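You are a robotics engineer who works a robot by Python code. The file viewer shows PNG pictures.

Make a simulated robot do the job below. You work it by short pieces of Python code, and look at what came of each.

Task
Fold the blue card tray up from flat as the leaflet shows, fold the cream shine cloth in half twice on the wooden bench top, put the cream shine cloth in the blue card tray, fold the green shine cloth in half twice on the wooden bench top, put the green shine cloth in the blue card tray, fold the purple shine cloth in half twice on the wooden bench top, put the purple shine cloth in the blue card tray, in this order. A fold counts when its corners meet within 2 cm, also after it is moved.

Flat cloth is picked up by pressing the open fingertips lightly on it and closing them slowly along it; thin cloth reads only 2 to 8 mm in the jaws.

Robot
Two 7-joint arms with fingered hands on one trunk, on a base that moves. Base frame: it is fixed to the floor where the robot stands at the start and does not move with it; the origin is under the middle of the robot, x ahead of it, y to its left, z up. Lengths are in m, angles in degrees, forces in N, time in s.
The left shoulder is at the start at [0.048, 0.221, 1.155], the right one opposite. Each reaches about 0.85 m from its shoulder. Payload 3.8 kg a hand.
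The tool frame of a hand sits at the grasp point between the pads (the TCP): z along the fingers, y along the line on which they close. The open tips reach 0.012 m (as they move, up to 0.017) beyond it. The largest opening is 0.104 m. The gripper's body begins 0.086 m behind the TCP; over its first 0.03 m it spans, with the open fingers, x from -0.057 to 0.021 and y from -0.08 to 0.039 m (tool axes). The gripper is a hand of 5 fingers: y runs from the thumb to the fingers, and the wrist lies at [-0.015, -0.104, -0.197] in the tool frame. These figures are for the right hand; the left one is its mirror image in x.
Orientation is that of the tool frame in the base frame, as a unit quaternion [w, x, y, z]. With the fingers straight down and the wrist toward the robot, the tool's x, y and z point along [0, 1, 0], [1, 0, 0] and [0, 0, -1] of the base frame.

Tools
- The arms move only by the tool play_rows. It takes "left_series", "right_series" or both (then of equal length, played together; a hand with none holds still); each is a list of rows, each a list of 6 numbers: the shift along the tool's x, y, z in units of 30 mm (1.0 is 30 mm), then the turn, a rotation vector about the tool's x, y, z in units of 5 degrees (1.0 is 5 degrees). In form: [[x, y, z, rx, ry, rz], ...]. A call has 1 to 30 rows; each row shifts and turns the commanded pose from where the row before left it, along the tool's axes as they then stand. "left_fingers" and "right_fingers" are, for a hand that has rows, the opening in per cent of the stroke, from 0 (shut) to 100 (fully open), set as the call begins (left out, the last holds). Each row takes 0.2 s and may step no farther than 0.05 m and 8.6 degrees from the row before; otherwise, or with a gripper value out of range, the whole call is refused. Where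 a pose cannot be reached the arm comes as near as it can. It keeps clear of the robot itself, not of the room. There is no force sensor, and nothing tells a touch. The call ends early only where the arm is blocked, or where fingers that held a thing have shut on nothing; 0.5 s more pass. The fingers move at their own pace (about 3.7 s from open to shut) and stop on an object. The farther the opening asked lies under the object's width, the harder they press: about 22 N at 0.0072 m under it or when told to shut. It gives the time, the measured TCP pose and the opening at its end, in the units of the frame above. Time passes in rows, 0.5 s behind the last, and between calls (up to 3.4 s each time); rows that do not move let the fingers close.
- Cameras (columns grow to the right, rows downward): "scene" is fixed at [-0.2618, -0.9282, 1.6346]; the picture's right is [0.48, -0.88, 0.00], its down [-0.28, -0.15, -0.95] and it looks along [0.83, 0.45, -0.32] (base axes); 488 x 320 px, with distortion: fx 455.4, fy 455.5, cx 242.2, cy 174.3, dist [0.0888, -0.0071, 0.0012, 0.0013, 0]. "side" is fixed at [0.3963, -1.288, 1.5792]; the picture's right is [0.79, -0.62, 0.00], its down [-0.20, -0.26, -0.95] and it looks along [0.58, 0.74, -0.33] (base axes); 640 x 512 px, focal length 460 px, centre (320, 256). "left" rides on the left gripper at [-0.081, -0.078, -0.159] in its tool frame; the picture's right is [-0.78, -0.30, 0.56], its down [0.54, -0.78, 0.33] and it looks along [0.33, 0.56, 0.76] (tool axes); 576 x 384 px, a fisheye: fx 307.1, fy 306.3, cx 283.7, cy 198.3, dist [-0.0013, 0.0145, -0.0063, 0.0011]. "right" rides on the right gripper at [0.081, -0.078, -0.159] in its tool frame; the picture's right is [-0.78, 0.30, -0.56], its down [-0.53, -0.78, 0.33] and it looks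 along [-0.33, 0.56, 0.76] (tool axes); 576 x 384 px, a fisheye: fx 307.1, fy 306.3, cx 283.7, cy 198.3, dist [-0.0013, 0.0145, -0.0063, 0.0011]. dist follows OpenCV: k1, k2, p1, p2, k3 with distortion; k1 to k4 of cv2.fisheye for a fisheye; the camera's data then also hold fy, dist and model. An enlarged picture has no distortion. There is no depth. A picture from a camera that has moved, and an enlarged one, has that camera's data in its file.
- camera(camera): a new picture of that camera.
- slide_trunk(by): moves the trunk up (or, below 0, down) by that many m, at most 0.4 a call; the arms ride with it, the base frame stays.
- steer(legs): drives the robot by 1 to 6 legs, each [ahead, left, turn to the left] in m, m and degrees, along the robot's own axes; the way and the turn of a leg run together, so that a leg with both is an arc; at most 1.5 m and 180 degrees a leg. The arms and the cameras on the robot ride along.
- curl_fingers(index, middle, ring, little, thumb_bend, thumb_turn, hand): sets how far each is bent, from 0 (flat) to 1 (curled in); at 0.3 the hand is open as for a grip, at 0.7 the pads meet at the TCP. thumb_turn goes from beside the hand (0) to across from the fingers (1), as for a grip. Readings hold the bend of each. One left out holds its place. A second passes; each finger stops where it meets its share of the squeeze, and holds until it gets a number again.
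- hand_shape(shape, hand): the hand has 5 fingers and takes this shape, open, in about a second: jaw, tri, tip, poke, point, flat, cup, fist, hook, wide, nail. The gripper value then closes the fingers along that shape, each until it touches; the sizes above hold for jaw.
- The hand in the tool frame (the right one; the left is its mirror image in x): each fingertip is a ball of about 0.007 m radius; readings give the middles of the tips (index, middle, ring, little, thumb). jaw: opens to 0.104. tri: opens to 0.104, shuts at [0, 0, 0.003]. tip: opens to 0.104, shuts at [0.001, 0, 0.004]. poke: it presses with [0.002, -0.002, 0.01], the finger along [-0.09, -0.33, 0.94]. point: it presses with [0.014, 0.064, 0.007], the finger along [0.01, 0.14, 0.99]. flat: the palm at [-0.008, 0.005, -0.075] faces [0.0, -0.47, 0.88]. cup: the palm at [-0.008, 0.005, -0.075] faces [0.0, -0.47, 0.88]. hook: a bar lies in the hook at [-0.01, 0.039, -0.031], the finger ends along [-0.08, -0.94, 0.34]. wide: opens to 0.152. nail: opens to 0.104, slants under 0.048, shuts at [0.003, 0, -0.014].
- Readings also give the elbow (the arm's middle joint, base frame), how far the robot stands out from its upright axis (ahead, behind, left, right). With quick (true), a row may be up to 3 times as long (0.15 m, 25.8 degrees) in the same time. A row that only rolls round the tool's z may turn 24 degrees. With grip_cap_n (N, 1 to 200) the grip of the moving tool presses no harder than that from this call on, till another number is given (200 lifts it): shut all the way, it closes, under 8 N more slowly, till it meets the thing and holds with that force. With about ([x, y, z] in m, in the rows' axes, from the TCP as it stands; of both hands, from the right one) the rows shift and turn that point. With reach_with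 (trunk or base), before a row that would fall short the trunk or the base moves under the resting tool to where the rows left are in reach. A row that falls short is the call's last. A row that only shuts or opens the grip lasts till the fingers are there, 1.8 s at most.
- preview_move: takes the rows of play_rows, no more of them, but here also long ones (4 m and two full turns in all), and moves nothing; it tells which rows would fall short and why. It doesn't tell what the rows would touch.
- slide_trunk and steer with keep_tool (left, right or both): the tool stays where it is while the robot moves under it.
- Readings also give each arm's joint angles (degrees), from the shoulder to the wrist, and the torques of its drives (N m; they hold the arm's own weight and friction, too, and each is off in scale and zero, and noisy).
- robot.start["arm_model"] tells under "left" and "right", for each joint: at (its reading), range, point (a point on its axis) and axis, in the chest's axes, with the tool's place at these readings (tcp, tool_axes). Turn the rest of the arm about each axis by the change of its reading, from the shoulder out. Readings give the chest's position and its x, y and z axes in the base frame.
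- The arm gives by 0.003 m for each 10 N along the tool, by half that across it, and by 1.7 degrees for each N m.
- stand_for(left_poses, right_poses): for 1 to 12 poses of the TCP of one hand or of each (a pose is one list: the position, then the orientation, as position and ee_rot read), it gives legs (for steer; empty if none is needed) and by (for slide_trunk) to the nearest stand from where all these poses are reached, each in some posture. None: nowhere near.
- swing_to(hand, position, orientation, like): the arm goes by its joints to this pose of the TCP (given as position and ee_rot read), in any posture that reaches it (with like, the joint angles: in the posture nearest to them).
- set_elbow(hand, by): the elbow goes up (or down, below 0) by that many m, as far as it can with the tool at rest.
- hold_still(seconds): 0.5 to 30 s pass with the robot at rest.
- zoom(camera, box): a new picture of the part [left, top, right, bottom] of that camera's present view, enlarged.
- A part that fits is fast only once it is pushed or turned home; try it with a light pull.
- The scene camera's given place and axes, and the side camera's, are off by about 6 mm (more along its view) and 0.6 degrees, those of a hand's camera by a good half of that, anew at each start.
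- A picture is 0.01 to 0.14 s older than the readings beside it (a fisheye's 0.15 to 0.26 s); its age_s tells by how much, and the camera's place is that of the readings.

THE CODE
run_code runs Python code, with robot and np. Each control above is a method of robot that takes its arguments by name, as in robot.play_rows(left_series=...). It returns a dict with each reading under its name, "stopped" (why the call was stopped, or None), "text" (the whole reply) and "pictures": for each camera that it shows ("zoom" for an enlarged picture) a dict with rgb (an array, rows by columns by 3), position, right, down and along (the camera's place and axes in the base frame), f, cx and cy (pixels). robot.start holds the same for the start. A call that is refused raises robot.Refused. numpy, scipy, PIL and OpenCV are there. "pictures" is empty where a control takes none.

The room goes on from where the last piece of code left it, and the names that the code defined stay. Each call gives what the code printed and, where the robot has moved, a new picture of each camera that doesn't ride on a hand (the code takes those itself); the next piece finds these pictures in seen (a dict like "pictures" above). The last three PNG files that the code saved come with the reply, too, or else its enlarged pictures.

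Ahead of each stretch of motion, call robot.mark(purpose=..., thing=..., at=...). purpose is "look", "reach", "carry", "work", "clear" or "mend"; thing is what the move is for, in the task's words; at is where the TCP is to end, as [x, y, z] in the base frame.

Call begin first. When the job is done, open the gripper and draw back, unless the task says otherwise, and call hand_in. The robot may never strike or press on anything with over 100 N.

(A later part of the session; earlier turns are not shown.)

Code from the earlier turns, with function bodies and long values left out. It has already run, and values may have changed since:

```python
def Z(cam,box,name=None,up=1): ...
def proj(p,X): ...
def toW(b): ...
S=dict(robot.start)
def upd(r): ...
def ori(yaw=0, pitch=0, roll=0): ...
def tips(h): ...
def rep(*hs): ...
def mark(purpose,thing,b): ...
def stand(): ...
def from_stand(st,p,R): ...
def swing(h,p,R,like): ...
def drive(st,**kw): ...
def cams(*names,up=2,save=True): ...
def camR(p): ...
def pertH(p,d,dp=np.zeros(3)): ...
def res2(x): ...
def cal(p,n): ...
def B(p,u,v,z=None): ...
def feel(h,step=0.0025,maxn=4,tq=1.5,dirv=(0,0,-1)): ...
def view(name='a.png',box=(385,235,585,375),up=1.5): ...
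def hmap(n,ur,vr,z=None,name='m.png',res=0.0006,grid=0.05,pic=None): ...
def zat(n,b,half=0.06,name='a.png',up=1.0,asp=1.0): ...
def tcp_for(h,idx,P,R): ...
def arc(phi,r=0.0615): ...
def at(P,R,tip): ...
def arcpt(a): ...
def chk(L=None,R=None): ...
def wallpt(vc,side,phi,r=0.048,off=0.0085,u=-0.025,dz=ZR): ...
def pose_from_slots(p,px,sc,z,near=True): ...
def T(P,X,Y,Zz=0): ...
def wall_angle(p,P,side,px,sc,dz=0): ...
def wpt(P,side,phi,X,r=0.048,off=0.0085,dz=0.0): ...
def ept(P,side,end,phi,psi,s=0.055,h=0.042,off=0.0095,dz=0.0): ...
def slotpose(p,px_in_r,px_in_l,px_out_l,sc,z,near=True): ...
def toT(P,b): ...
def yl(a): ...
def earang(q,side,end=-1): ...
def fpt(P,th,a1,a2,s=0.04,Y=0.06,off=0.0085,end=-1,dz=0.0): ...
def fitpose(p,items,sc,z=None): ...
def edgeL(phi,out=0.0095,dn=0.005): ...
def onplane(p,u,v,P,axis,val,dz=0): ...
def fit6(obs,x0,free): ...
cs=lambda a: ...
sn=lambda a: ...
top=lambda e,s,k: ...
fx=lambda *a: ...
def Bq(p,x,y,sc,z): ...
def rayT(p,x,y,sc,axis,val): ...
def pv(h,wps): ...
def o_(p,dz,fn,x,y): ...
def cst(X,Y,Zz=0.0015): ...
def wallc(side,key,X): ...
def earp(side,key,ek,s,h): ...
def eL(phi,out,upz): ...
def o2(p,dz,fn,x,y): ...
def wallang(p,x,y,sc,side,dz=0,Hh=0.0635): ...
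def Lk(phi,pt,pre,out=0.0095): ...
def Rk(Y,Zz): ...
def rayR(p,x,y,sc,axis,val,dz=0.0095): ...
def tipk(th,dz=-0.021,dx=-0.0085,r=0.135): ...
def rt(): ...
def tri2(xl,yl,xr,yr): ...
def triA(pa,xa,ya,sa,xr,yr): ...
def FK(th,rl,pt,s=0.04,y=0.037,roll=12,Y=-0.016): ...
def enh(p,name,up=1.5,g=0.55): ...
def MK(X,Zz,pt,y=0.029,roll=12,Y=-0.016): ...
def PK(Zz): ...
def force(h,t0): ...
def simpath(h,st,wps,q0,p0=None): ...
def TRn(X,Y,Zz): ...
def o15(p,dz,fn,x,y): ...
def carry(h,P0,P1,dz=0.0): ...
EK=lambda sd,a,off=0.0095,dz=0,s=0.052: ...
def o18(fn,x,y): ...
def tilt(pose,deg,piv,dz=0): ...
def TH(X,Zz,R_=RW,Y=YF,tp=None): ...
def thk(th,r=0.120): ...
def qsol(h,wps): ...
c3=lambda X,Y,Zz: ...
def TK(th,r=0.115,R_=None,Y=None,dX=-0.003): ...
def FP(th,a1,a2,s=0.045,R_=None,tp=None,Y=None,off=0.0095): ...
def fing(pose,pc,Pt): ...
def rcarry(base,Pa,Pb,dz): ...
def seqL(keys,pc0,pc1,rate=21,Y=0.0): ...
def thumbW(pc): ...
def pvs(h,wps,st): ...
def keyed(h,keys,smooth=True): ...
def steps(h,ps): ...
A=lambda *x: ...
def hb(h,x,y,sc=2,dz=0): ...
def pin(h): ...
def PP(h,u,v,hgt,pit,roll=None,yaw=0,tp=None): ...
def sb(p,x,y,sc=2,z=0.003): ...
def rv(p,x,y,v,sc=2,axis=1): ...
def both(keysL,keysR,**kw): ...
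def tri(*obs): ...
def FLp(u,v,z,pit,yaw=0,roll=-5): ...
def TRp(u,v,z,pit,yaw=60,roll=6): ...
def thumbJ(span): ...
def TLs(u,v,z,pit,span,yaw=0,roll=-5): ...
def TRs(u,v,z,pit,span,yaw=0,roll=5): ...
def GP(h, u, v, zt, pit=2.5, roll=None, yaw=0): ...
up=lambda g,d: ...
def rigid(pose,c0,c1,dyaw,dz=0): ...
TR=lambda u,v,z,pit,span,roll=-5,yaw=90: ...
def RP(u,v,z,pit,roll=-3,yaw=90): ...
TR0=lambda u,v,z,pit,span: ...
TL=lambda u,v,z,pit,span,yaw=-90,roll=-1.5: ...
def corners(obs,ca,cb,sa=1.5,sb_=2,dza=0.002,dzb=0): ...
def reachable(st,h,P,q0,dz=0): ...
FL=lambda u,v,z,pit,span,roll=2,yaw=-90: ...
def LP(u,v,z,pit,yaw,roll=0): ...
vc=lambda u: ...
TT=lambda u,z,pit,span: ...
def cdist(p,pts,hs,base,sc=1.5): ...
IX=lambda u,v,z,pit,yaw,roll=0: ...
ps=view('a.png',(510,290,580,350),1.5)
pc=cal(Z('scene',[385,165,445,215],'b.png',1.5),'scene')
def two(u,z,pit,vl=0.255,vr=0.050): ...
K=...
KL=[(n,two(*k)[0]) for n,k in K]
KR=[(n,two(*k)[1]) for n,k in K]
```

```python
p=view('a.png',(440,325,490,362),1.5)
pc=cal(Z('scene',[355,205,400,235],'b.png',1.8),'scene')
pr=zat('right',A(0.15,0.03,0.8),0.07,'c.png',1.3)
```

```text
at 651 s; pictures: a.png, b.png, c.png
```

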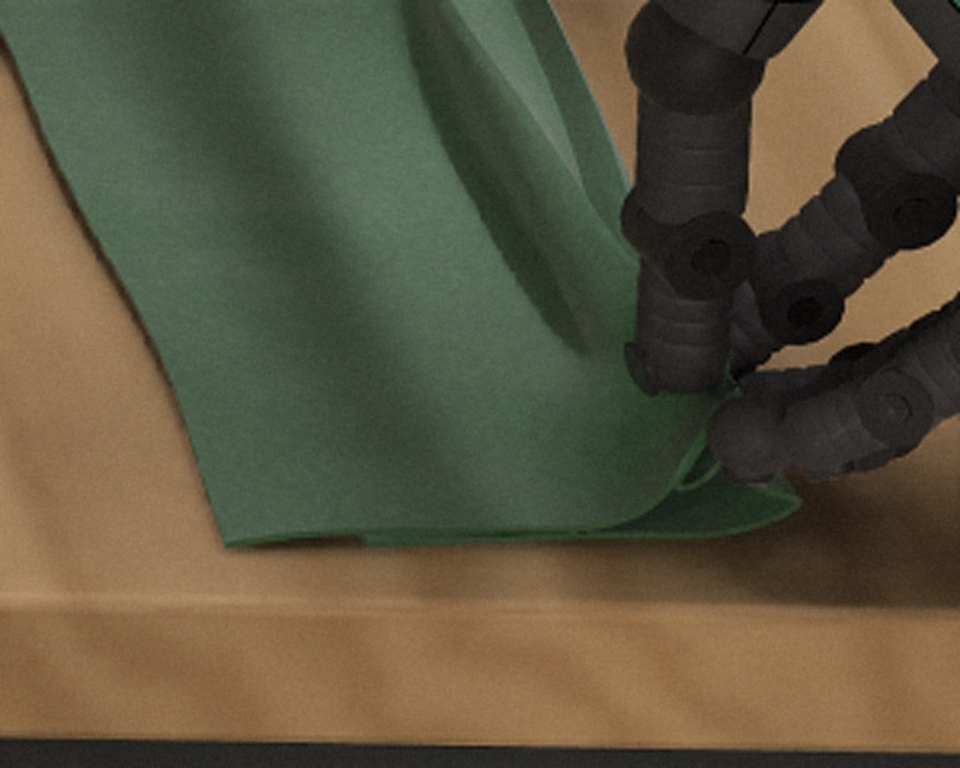

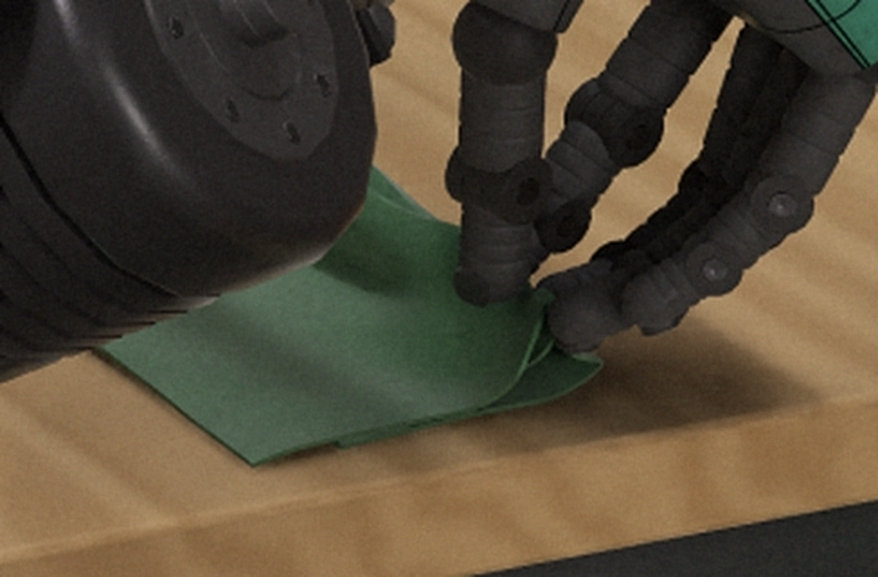

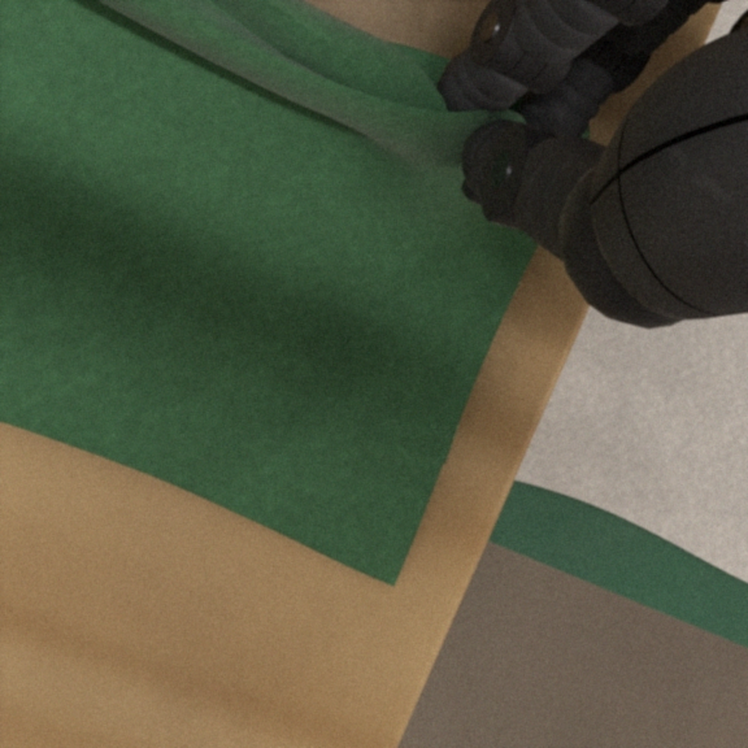

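```python
print(sb(p,225,545,1.5,0.001),sb(p,362,545,1.5,0.001),sb(p,800,503,1.5,0.008))
pl=zat('left',A(0.15,0.275,0.8),0.07,'a.png',1.3)
p2=view('b.png',(430,300,485,340),1.5)
```

```text
[0.1211 0.023  0.7955] [0.1443 0.0238 0.7955] [0.2183 0.0281 0.8025]
at 651 s; pictures: a.png, b.png
```

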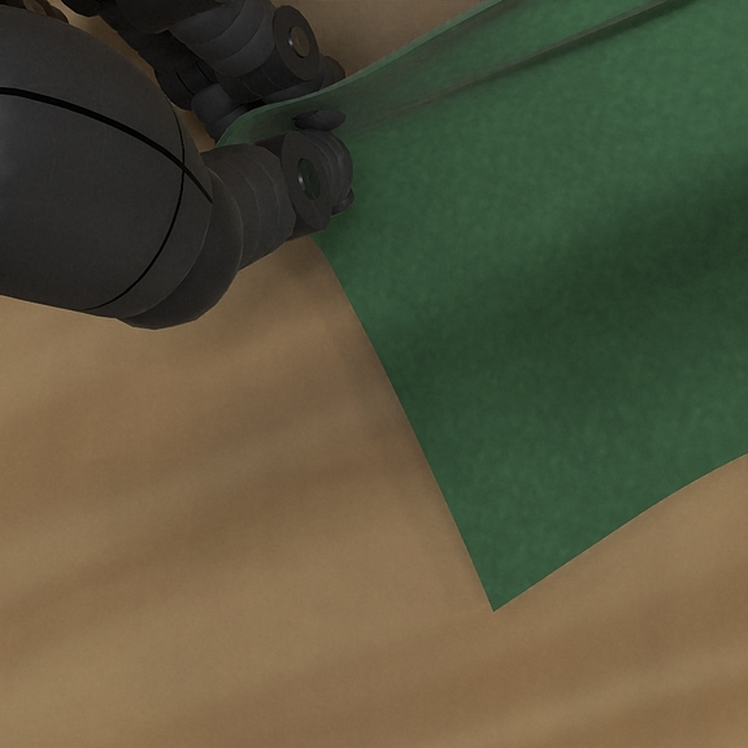

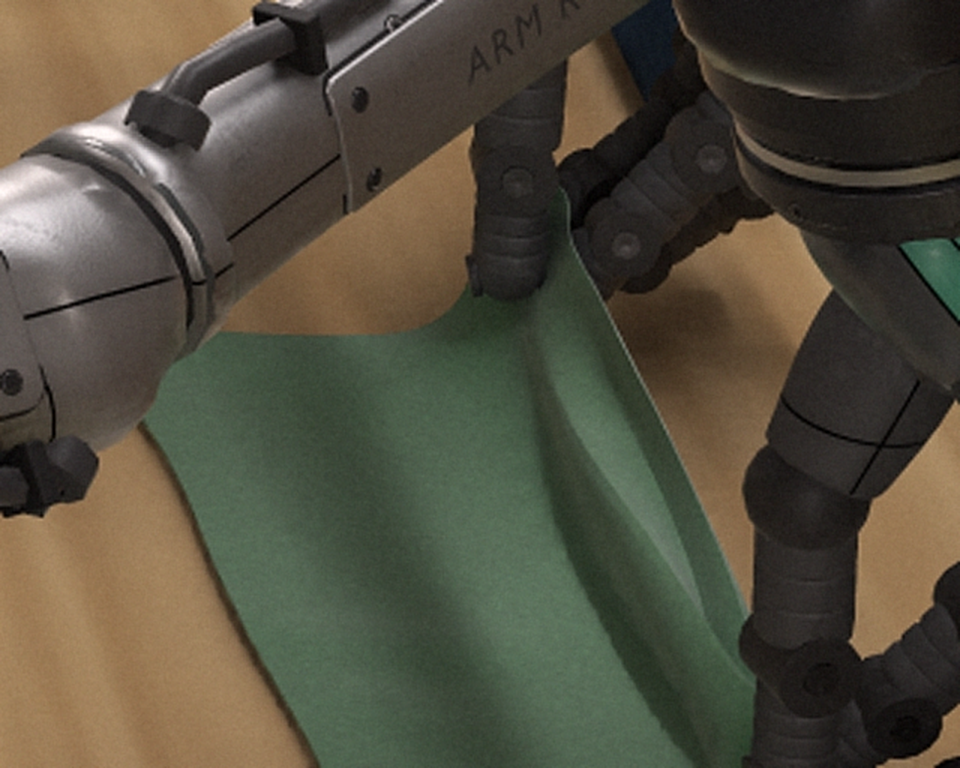

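```python
gl=GP('left',0.224,0.255,0.817,-20);gr=GP('right',0.230,0.050,0.817,-20,6)
mark('work','green shine cloth',gl[0])
r=both([(4,gl)],[(4,gr)])
p=view('a.png',(440,325,495,362),1.5)
pl=zat('left',A(0.17,0.275,0.8),0.08,'b.png',1.3)
hp=cams('left','right',up=1.5)
```

```text
(np.float64(0.005), np.float64(0.0)) (np.float64(0.0068), np.float64(0.0))
 chk left err 0.0001 (0.067, 'palm2', 'bench') [ 22.  23. -19.  98.  24. -90.  29.] [-0.1    0.422  0.968]
 chk right err 0.0001 (0.074, 'palm2', 'bench') [ 43.  12. -46.  81.  29. -85.  40.] [-0.072 -0.17   1.006]
 armarm (0.022, 'cam', 'cam')
left p [0.2245 0.2533 0.8222] err mm [ 0.5 -1.7  1.7] rot [-0.1  0.  -0.1] gap 0.0 q [22.5, 22.5, -18.9, 97.9, 24.2, -90.0, 29.0] elb [-0.099  0.421  0.968] (0.069, 'palm2', 'bench')
right p [0.23   0.0487 0.8282] err mm [-0.  -1.3  0.5] rot [-0.1 -0.3  0. ] gap 0.0 q [42.9, 12.5, -46.4, 81.9, 28.8, -84.6, 40.0] elb [-0.073 -0.171  1.006] (0.076, 'palm2', 'bench')
at 652 s; pictures: scene, side, a.png, b.png, h.png
```

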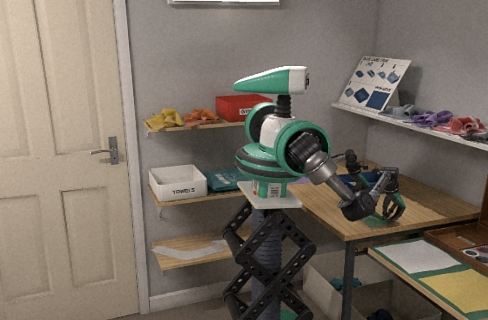

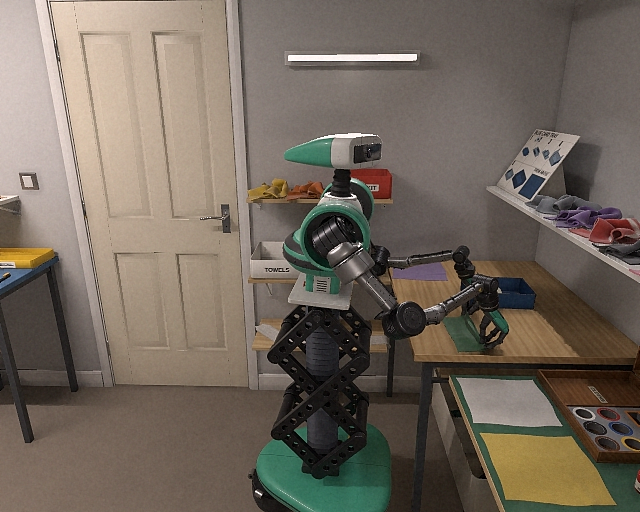

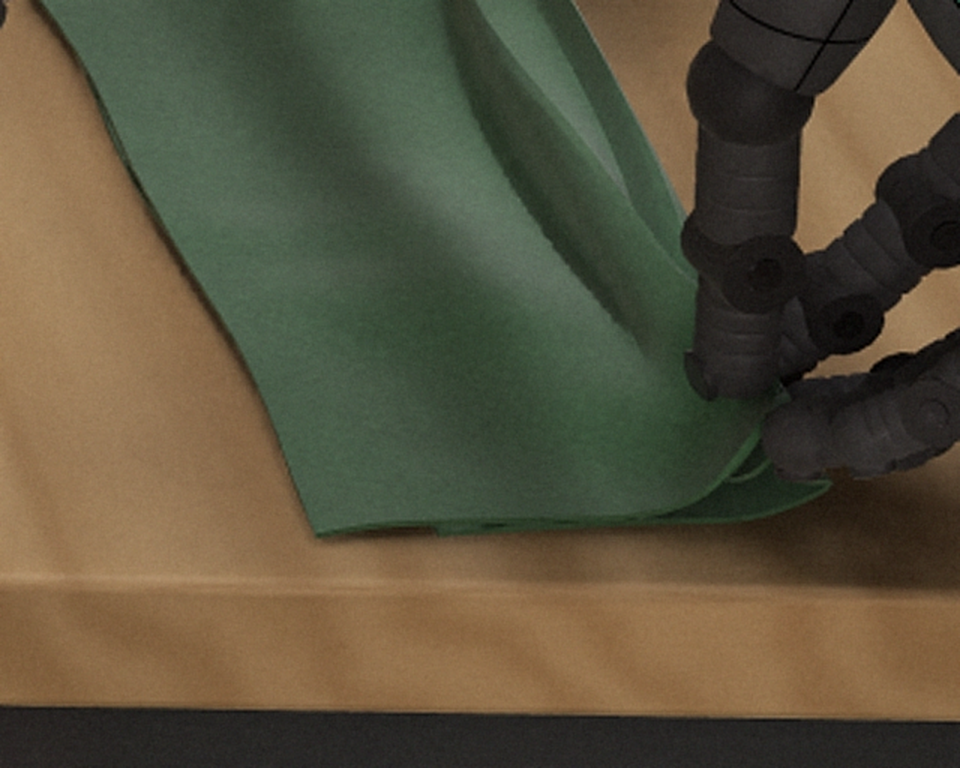

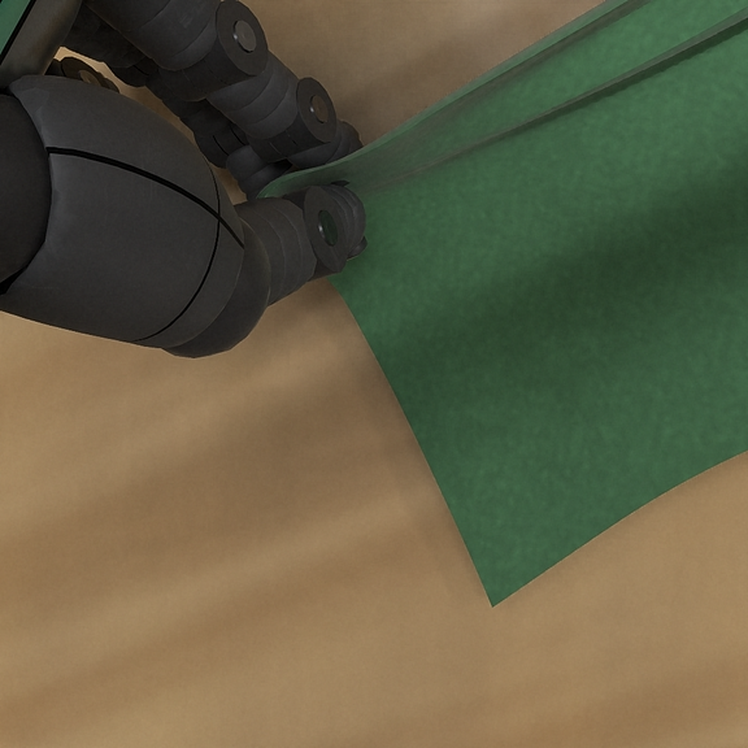

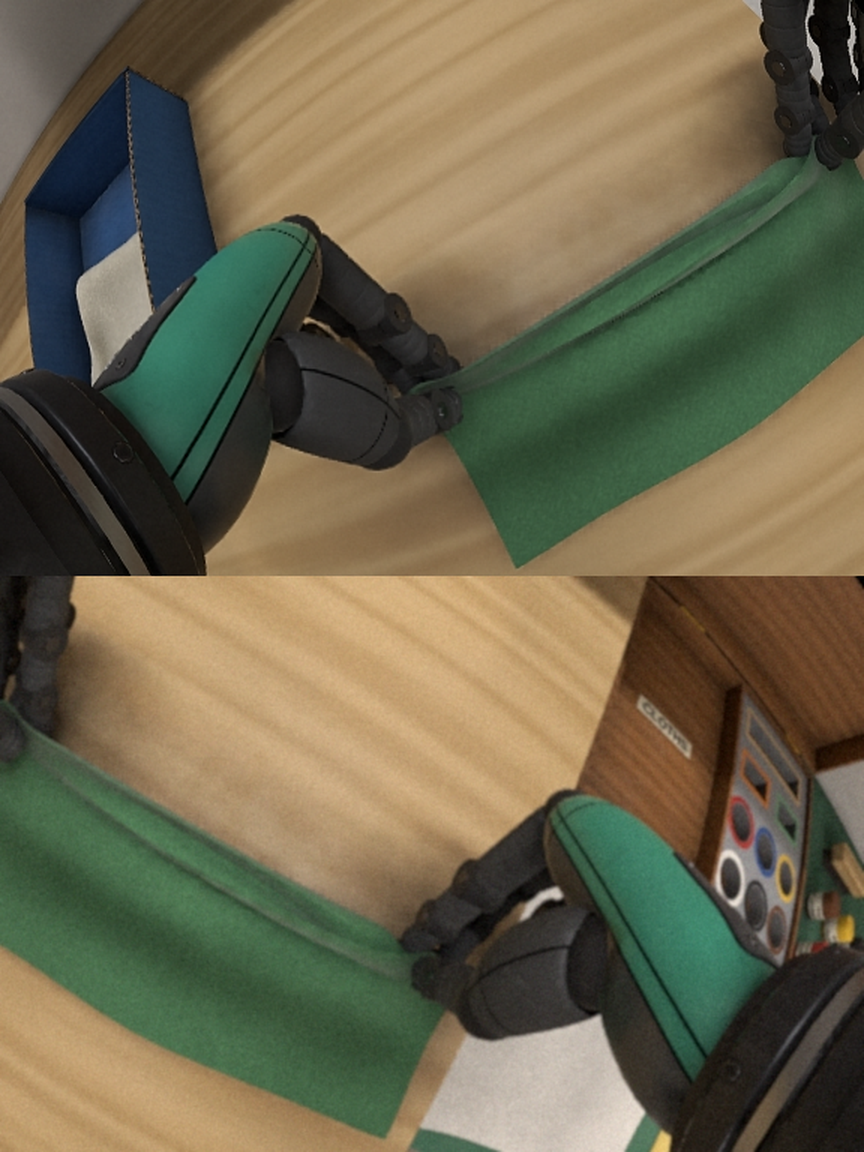

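```python
gr=GP('right',0.238,0.050,0.8195,-16,6)
mark('work','green shine cloth',gr[0])
r=both(None,[(4,gr)],rf=22)
print(tips('right').round(4))
p=view('a.png',(450,325,500,362),1.5)
pc=cal(Z('scene',[362,205,402,232],'b.png',1.8),'scene')
hp=cams('left','right',up=1.5)
```

```text
(np.float64(0.0026), np.float64(1.2))
 chk right err 0.0001 (0.075, 'palm2', 'bench') [ 42.  13. -47.  83.  27. -82.  41.] [-0.075 -0.174  1.004]
 armarm (0.021, 'cam', 'cam')
right p [0.238  0.0486 0.8312] err mm [-0.  -1.4  1. ] rot [-0.3  0.   0.1] gap 0.0218 q [42.3, 13.2, -46.8, 83.5, 26.6, -82.3, 40.5] elb [-0.075 -0.175  1.004] (0.08, 'palm2', 'bench')
[[0.2553 0.0553 0.8224]
 [0.254  0.0389 0.8209]
 [0.2554 0.0206 0.8234]
 [0.2601 0.0044 0.8332]
 [0.2176 0.049  0.8337]]
at 653 s; pictures: scene, side, a.png, b.png, h.png
```

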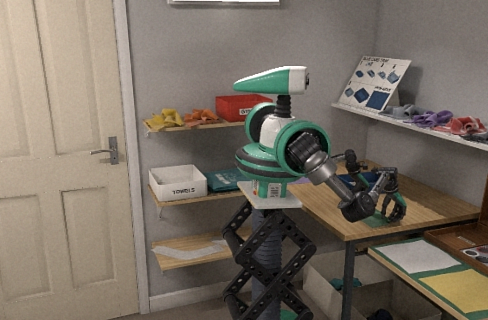

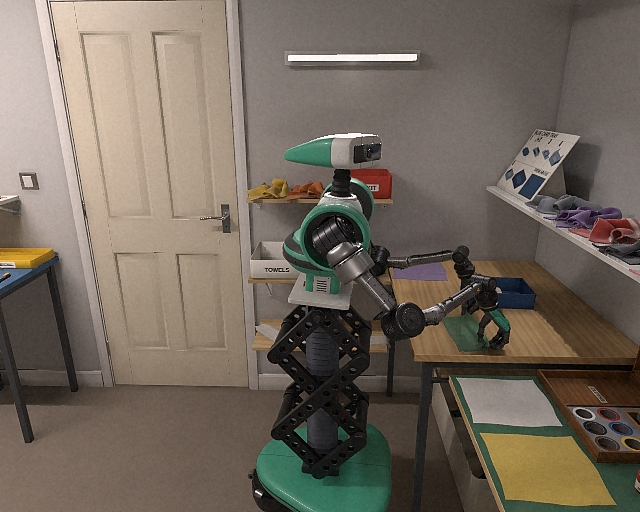

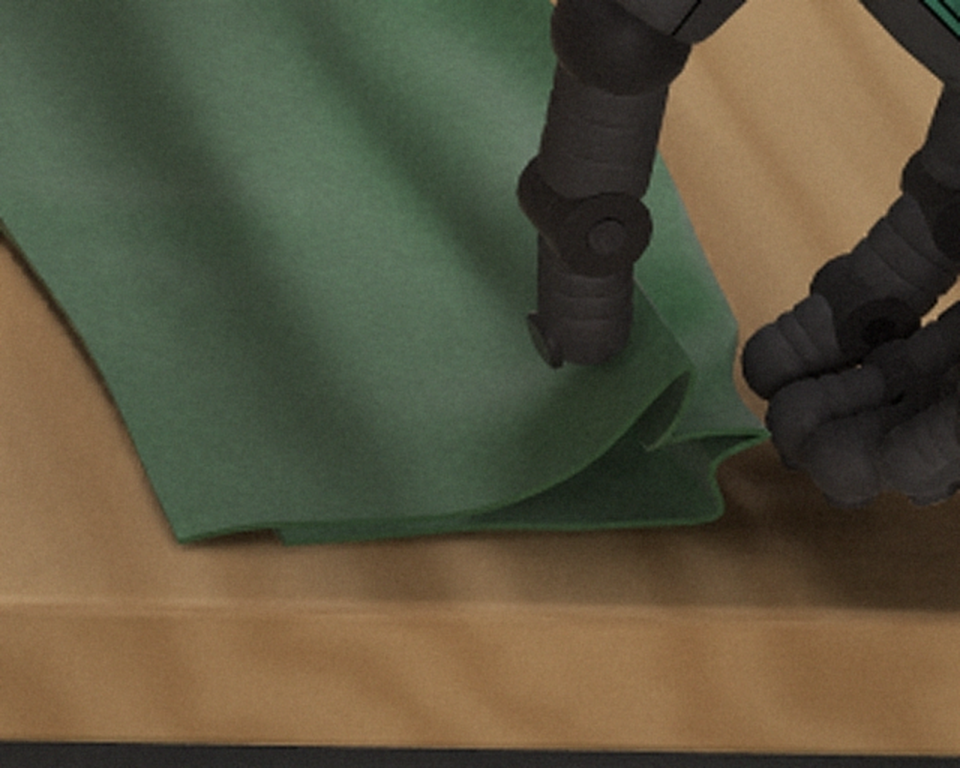

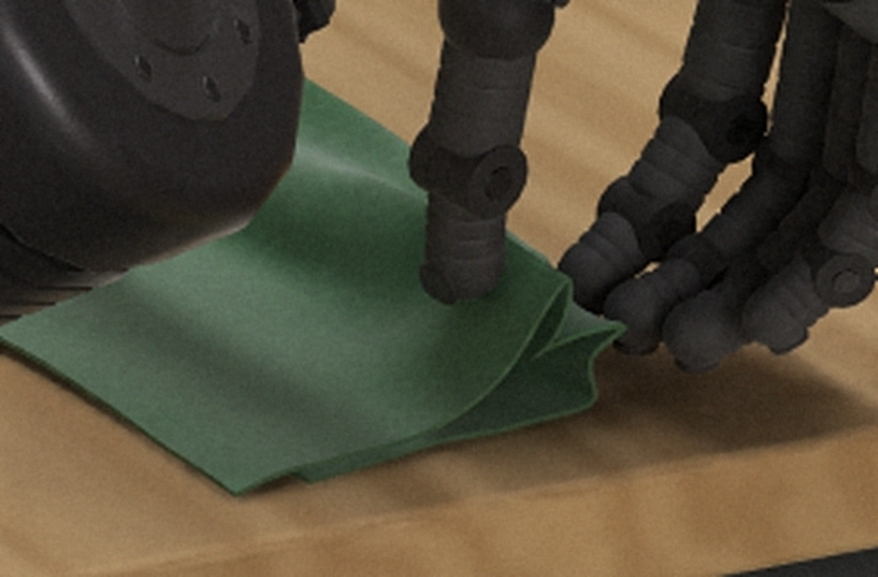

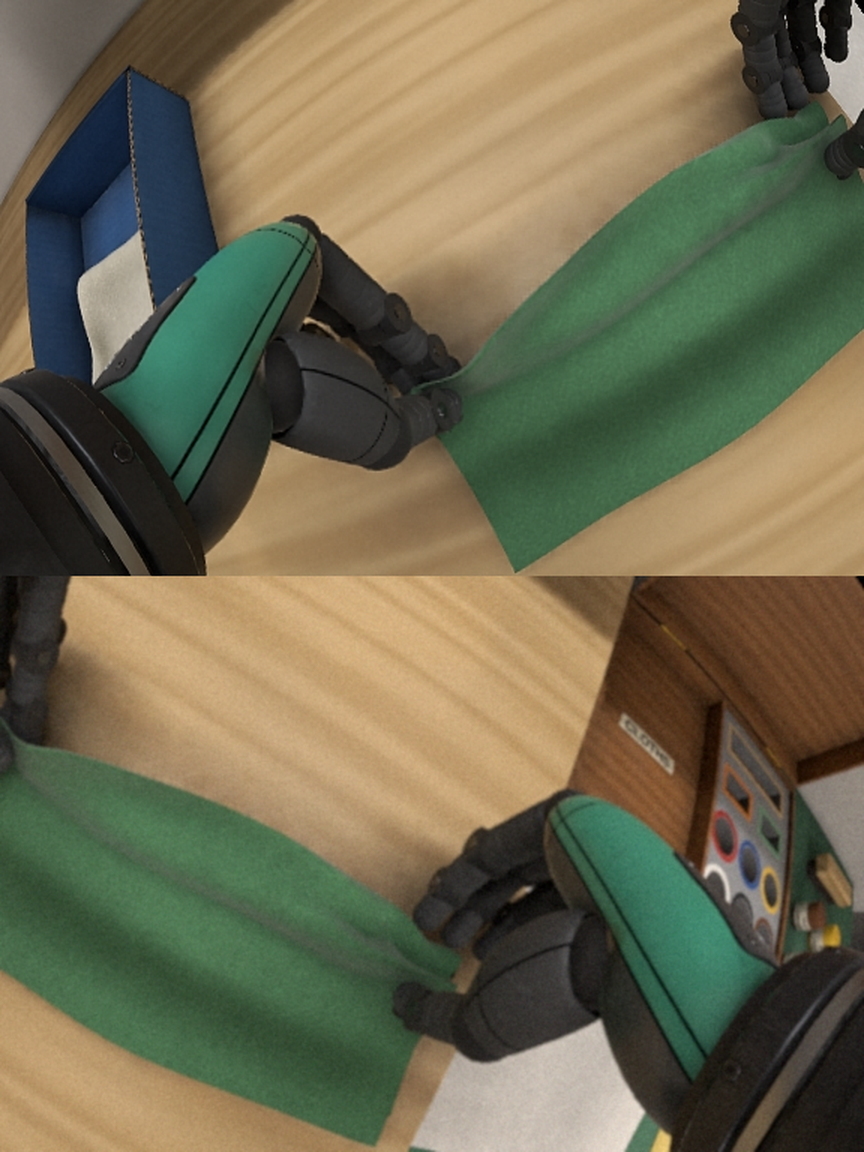

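```python
for k,(a,b) in {'top':((178,541),(238,495)),'low':((283,543),(308,482)),'ridge':((688,373),(567,281)),'valley':((650,449),(537,358)),'tip':((768,437),(625,327)),'bend':((718,518),(596,403))}.items():
    print(k,tri((p,a[0]/1.5,a[1]/1.5,0),(pc,b[0]/1.8,b[1]/1.8,0)))
pl=zat('left',A(0.225,0.05,0.815),0.05,'a.png',1.3)
pr=zat('right',A(0.225,0.05,0.815),0.05,'b.png',1.3)
print(tips('right').round(4))
for cam,nm,sc in((p,'side',1.5),(pc,'scene',1.8)):
    print(nm,[(proj(cam,toW(t-[0,0,0.007]))[0]*sc).round(0) for t in tips('right')])
```

```text
top [0.1437 0.0177 0.7999]
low [0.1619 0.0196 0.7988]
ridge [0.2297 0.0308 0.8269]
valley [0.226  0.0333 0.81  ]
tip [0.2439 0.0292 0.8155]
bend [0.2364 0.0265 0.8011]
[[0.2553 0.0553 0.8224]
 [0.254  0.0389 0.8209]
 [0.2554 0.0206 0.8234]
 [0.2601 0.0044 0.8332]
 [0.2176 0.049  0.8337]]
side [array([789., 359.]), array([810., 415.]), array([855., 458.]), array([921., 456.]), array([585., 316.])]
scene [array([591., 273.]), array([635., 311.]), array([699., 333.]), array([775., 315.]), array([462., 260.])]
at 653 s; pictures: a.png, b.png
```

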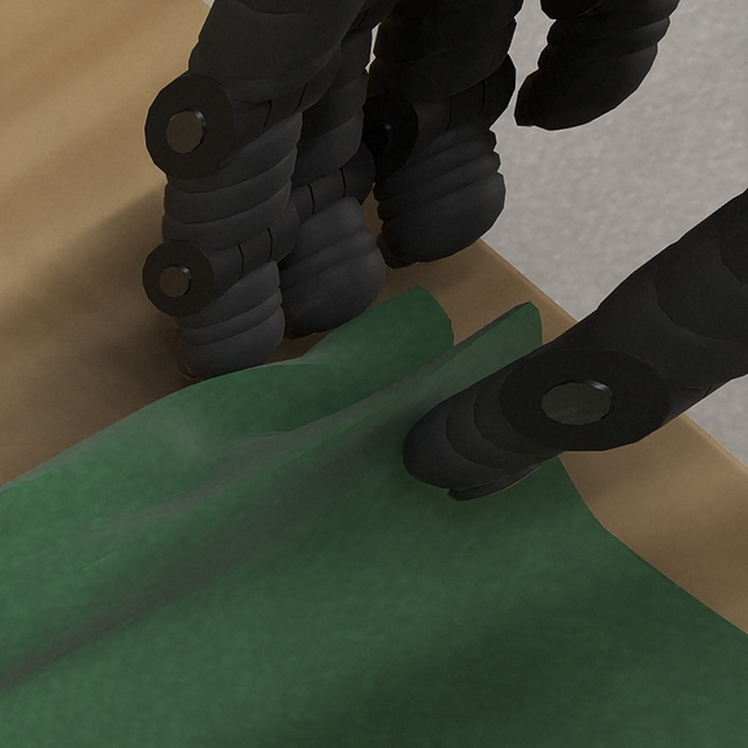

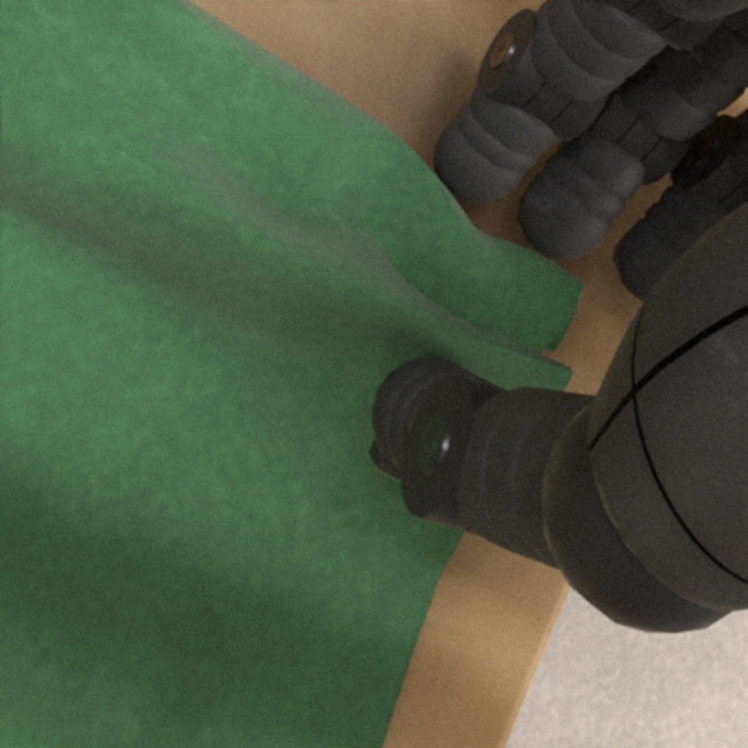

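```python
gr=GP('right',0.2465,0.046,0.8195,-14,6)
mark('work','green shine cloth',gr[0])
r=both(None,[(4,gr),(6,gr)],rf=0)
print(tips('right').round(4))
p=view('a.png',(450,325,500,362),1.5)
pc=cal(Z('scene',[362,205,402,232],'b.png',1.8),'scene')
hp=cams('left','right',up=1.5)
```

```text
(np.float64(0.0031), np.float64(0.7))
 chk right err 0.0 (0.079, 'palm2', 'bench') [ 42.  14. -47.  83.  26. -80.  40.] [-0.076 -0.176  1.004]
 armarm (0.023, 'cam', 'cam')
right p [0.2461 0.0446 0.8312] err mm [-0.4 -1.4  1. ] rot [-0.2  0.   0.2] gap 0.0 q [42.2, 13.7, -46.7, 83.4, 25.8, -80.2, 40.2] elb [-0.076 -0.177  1.004] (0.08, 'palm2', 'bench')
[[0.2493 0.0515 0.8258]
 [0.2443 0.0344 0.8262]
 [0.2448 0.017  0.8283]
 [0.2487 0.0011 0.8384]
 [0.245  0.0436 0.8294]]
at 655 s; pictures: scene, side, a.png, b.png, h.png
```

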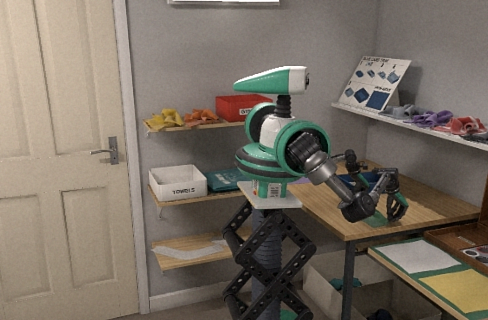

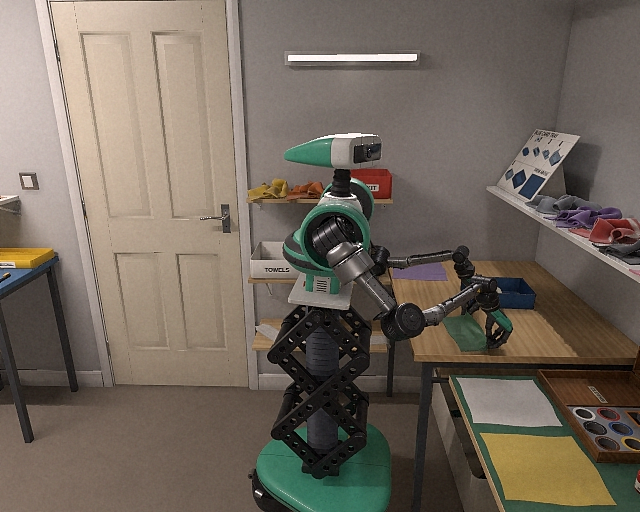

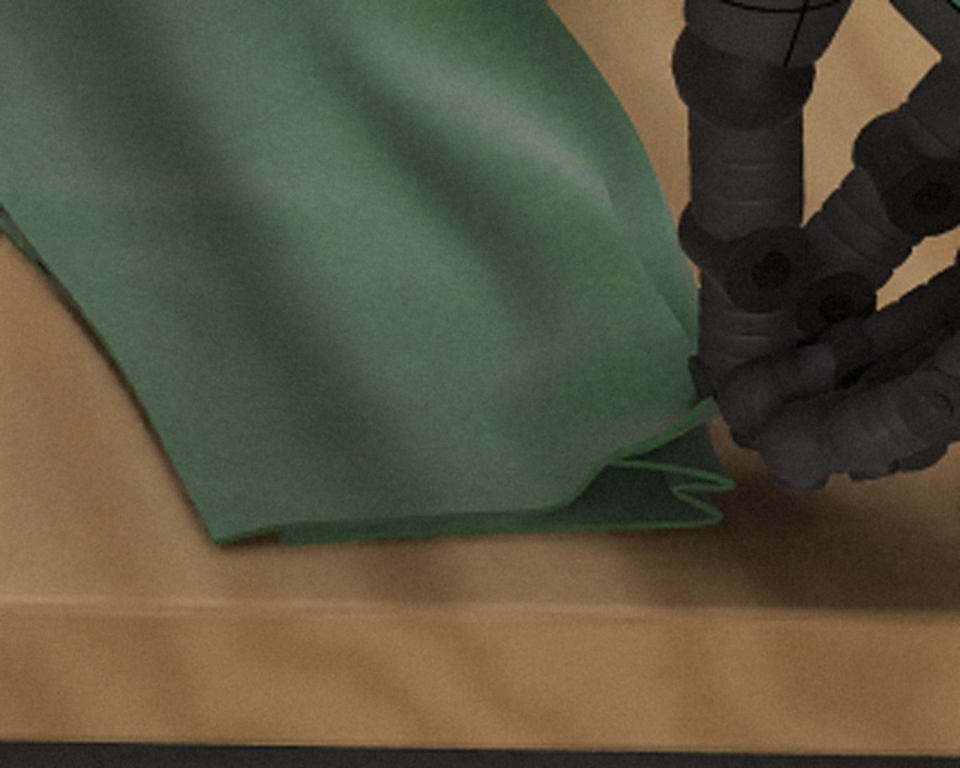

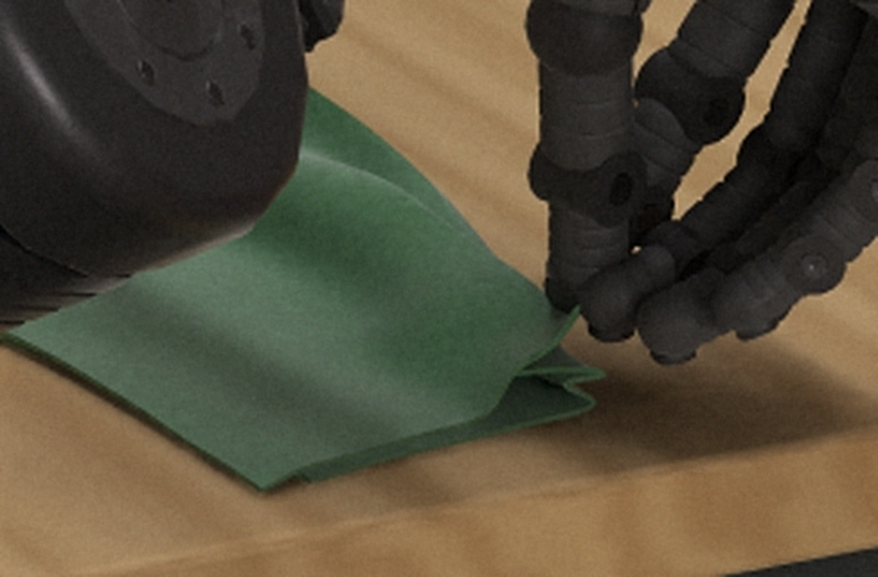

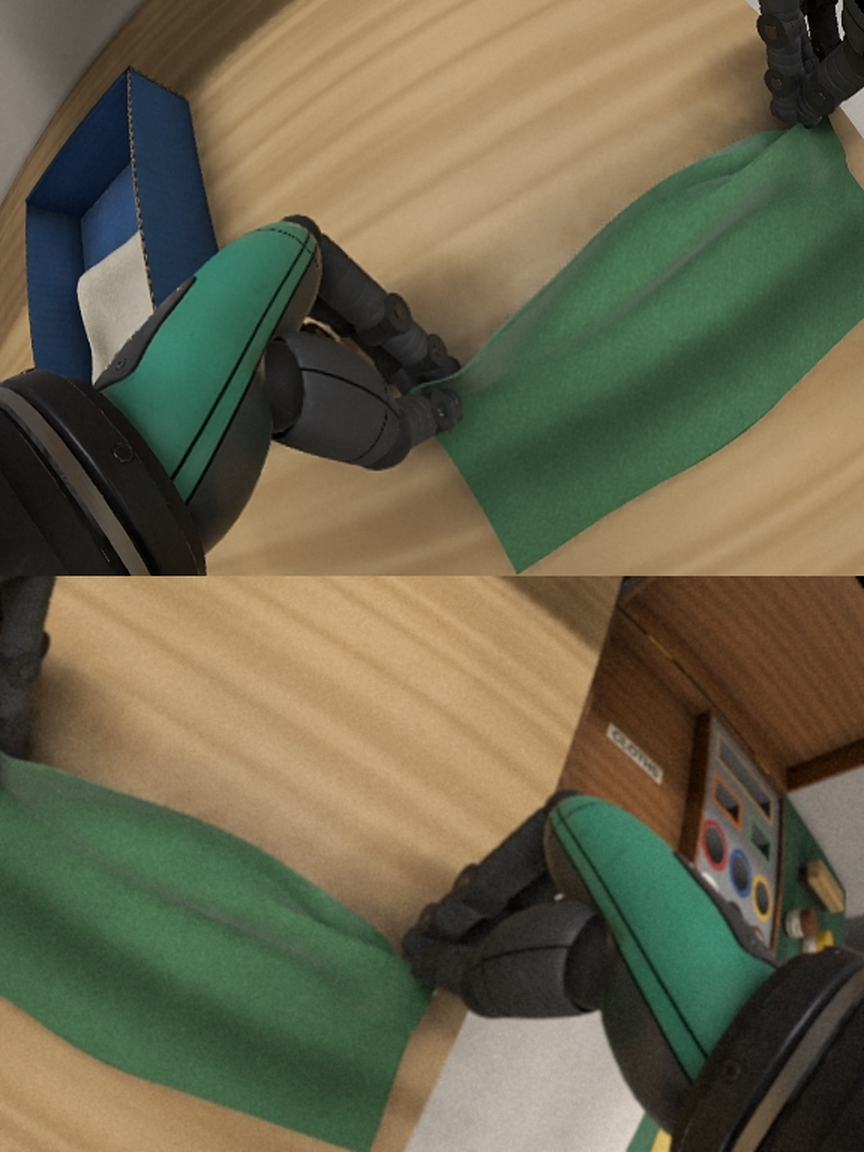

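```python
gr0=GP('right',0.246,0.046,0.838,-8,6)
gr=GP('right',0.222,0.046,0.843,0,4)
mark('reach','green shine cloth',gr[0])
r=both(None,[(3,gr0)])
r=both(None,[(8,gr)],rf=52)
print(tips('right').round(4))
p=view('a.png',(455,328,497,360),1.5)
pc=cal(Z('scene',[366,208,400,231],'b.png',1.8),'scene')
hp=cams('left','right',up=1.5)
```

```text
(np.float64(0.008), np.float64(2.6))
 chk right err 0.0 (0.086, 'palm2', 'bench') [ 40.  16. -47.  90.  22. -79.  43.] [-0.087 -0.189  0.999]
 armarm (0.027, 'cam', 'cam')
right p [0.2462 0.0454 0.85  ] err mm [ 0.2 -0.6  1.3] rot [-0.1 -0.3  0.1] gap 0.0 q [40.7, 17.0, -47.9, 91.0, 22.4, -78.3, 43.7] elb [-0.086 -0.192  1.001] (0.102, 'palm2', 'bench')
(np.float64(0.004), np.float64(1.3))
 chk right err 0.0 (0.101, 'palm2', 'bench') [ 35.  21. -51. 102.  13. -77.  49.] [-0.112 -0.211  0.989]
 armarm (0.03, 'cam', 'cam')
right p [0.2221 0.0444 0.8548] err mm [ 0.1 -1.6  1.1] rot [-0.3 -0.1  0.3] gap 0.0538 q [35.4, 21.6, -50.3, 102.3, 13.5, -76.9, 48.4] elb [-0.112 -0.213  0.989] (0.11, 'palm2', 'bench')
[[0.256  0.0511 0.8509]
 [0.2557 0.0344 0.85  ]
 [0.257  0.0172 0.853 ]
 [0.2599 0.002  0.8639]
 [0.1877 0.0445 0.852 ]]
at 658 s; pictures: scene, side, a.png, b.png, h.png
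```

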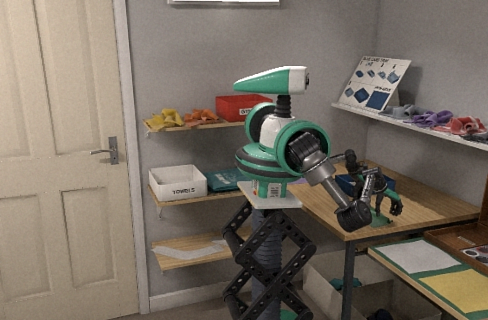

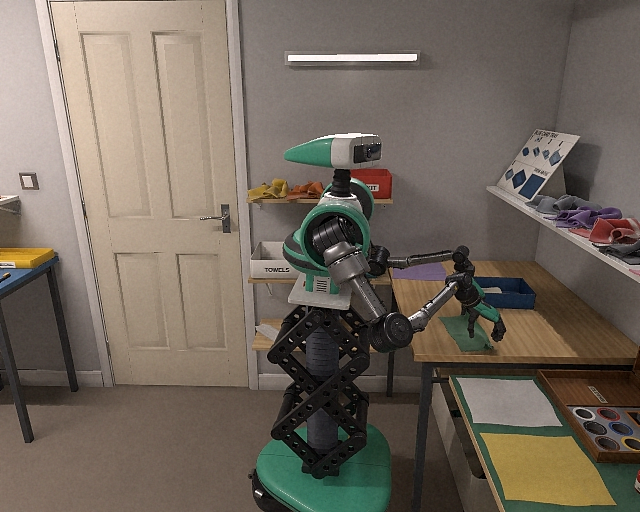

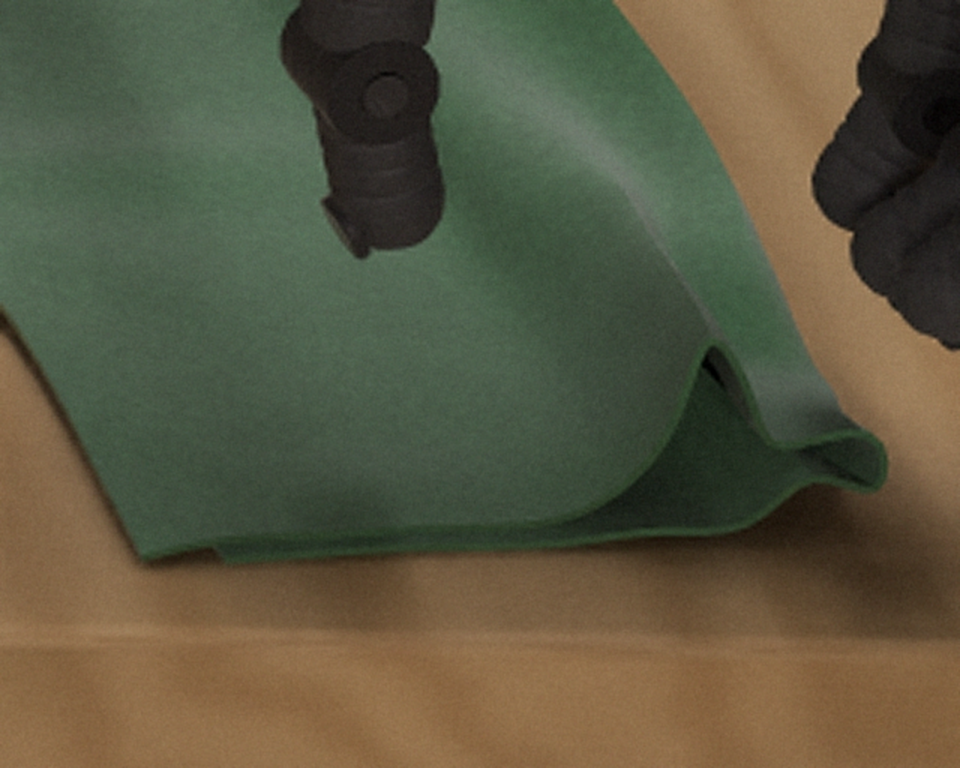

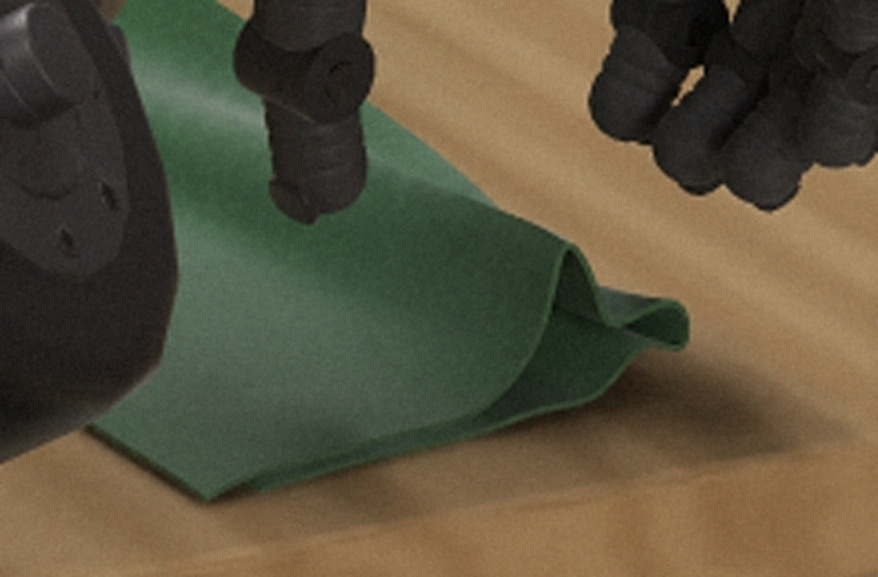

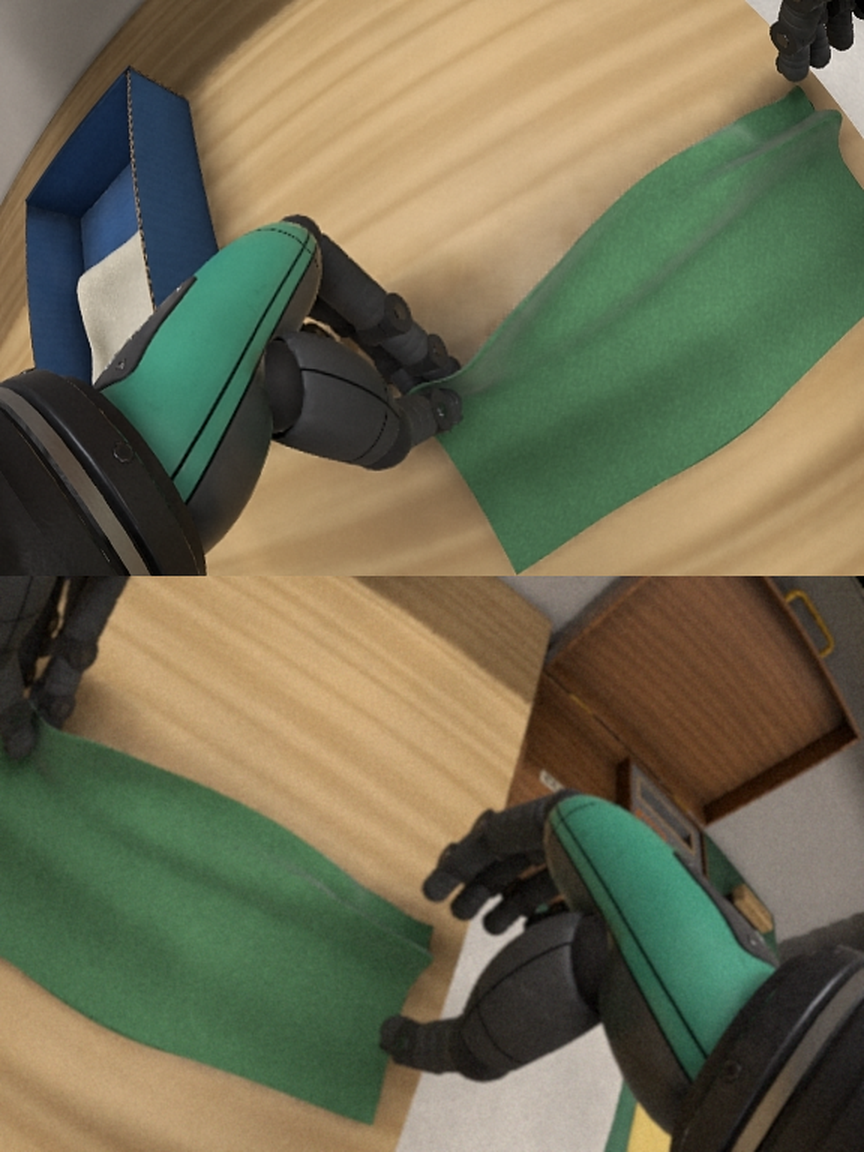

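```python
def FR(u,v,z,pit,span,roll=3,yaw=0): return at(A(u,v,z+0.007),ori(yaw,pit,roll),np.array([-0.003,span/2,0.0035]))
def THR(u,v,z,pit,span,roll=3,yaw=0): return at(A(u,v,z+0.007),ori(yaw,pit,roll),np.array([0,-span/2,0.003]))
f=np.array(S['right_fingertips']);print(f)
sp=0.040
k1=FR(0.205,0.05,0.828,-6,sp);k2=FR(0.203,0.05,0.8165,-8,sp);k3=FR(0.229,0.05,0.8155,-8,sp)
mark('work','green shine cloth',k3[0])
r=both(None,[(6,k1),(8,k2),(13,k3)],rf=25)
print(tips('right').round(4))
p=view('a.png',(455,328,502,362),1.5)
pc=cal(Z('scene',[366,208,402,231],'b.png',1.8),'scene')
```

```text
[[ 0.0063  0.034   0.0044]
 [-0.0105  0.0336  0.0042]
 [-0.0274  0.0348  0.0001]
 [-0.0419  0.0376 -0.0118]
 [ 0.0001 -0.0344  0.0028]]
(np.float64(0.0082), np.float64(1.2))
 chk right err 0.0001 (0.082, 'palm2', 'bench') [ 36.  18. -51.  96.  18. -81.  47.] [-0.104 -0.195  0.988]
 armarm (0.029, 'cam', 'cam')
right p [0.2101 0.0512 0.8299] err mm [ 0.4 -1.6  1. ] rot [ 0.  -0.3  0.2] gap 0.0267 q [36.0, 18.3, -50.3, 96.8, 17.3, -80.5, 46.2] elb [-0.106 -0.196  0.987] (0.083, 'palm2', 'bench')
[[0.2295 0.0574 0.8234]
 [0.2291 0.0402 0.8229]
 [0.2291 0.023  0.8256]
 [0.2347 0.008  0.8373]
 [0.1882 0.051  0.8304]]
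at 661 s; pictures: scene, side, a.png, b.png
```

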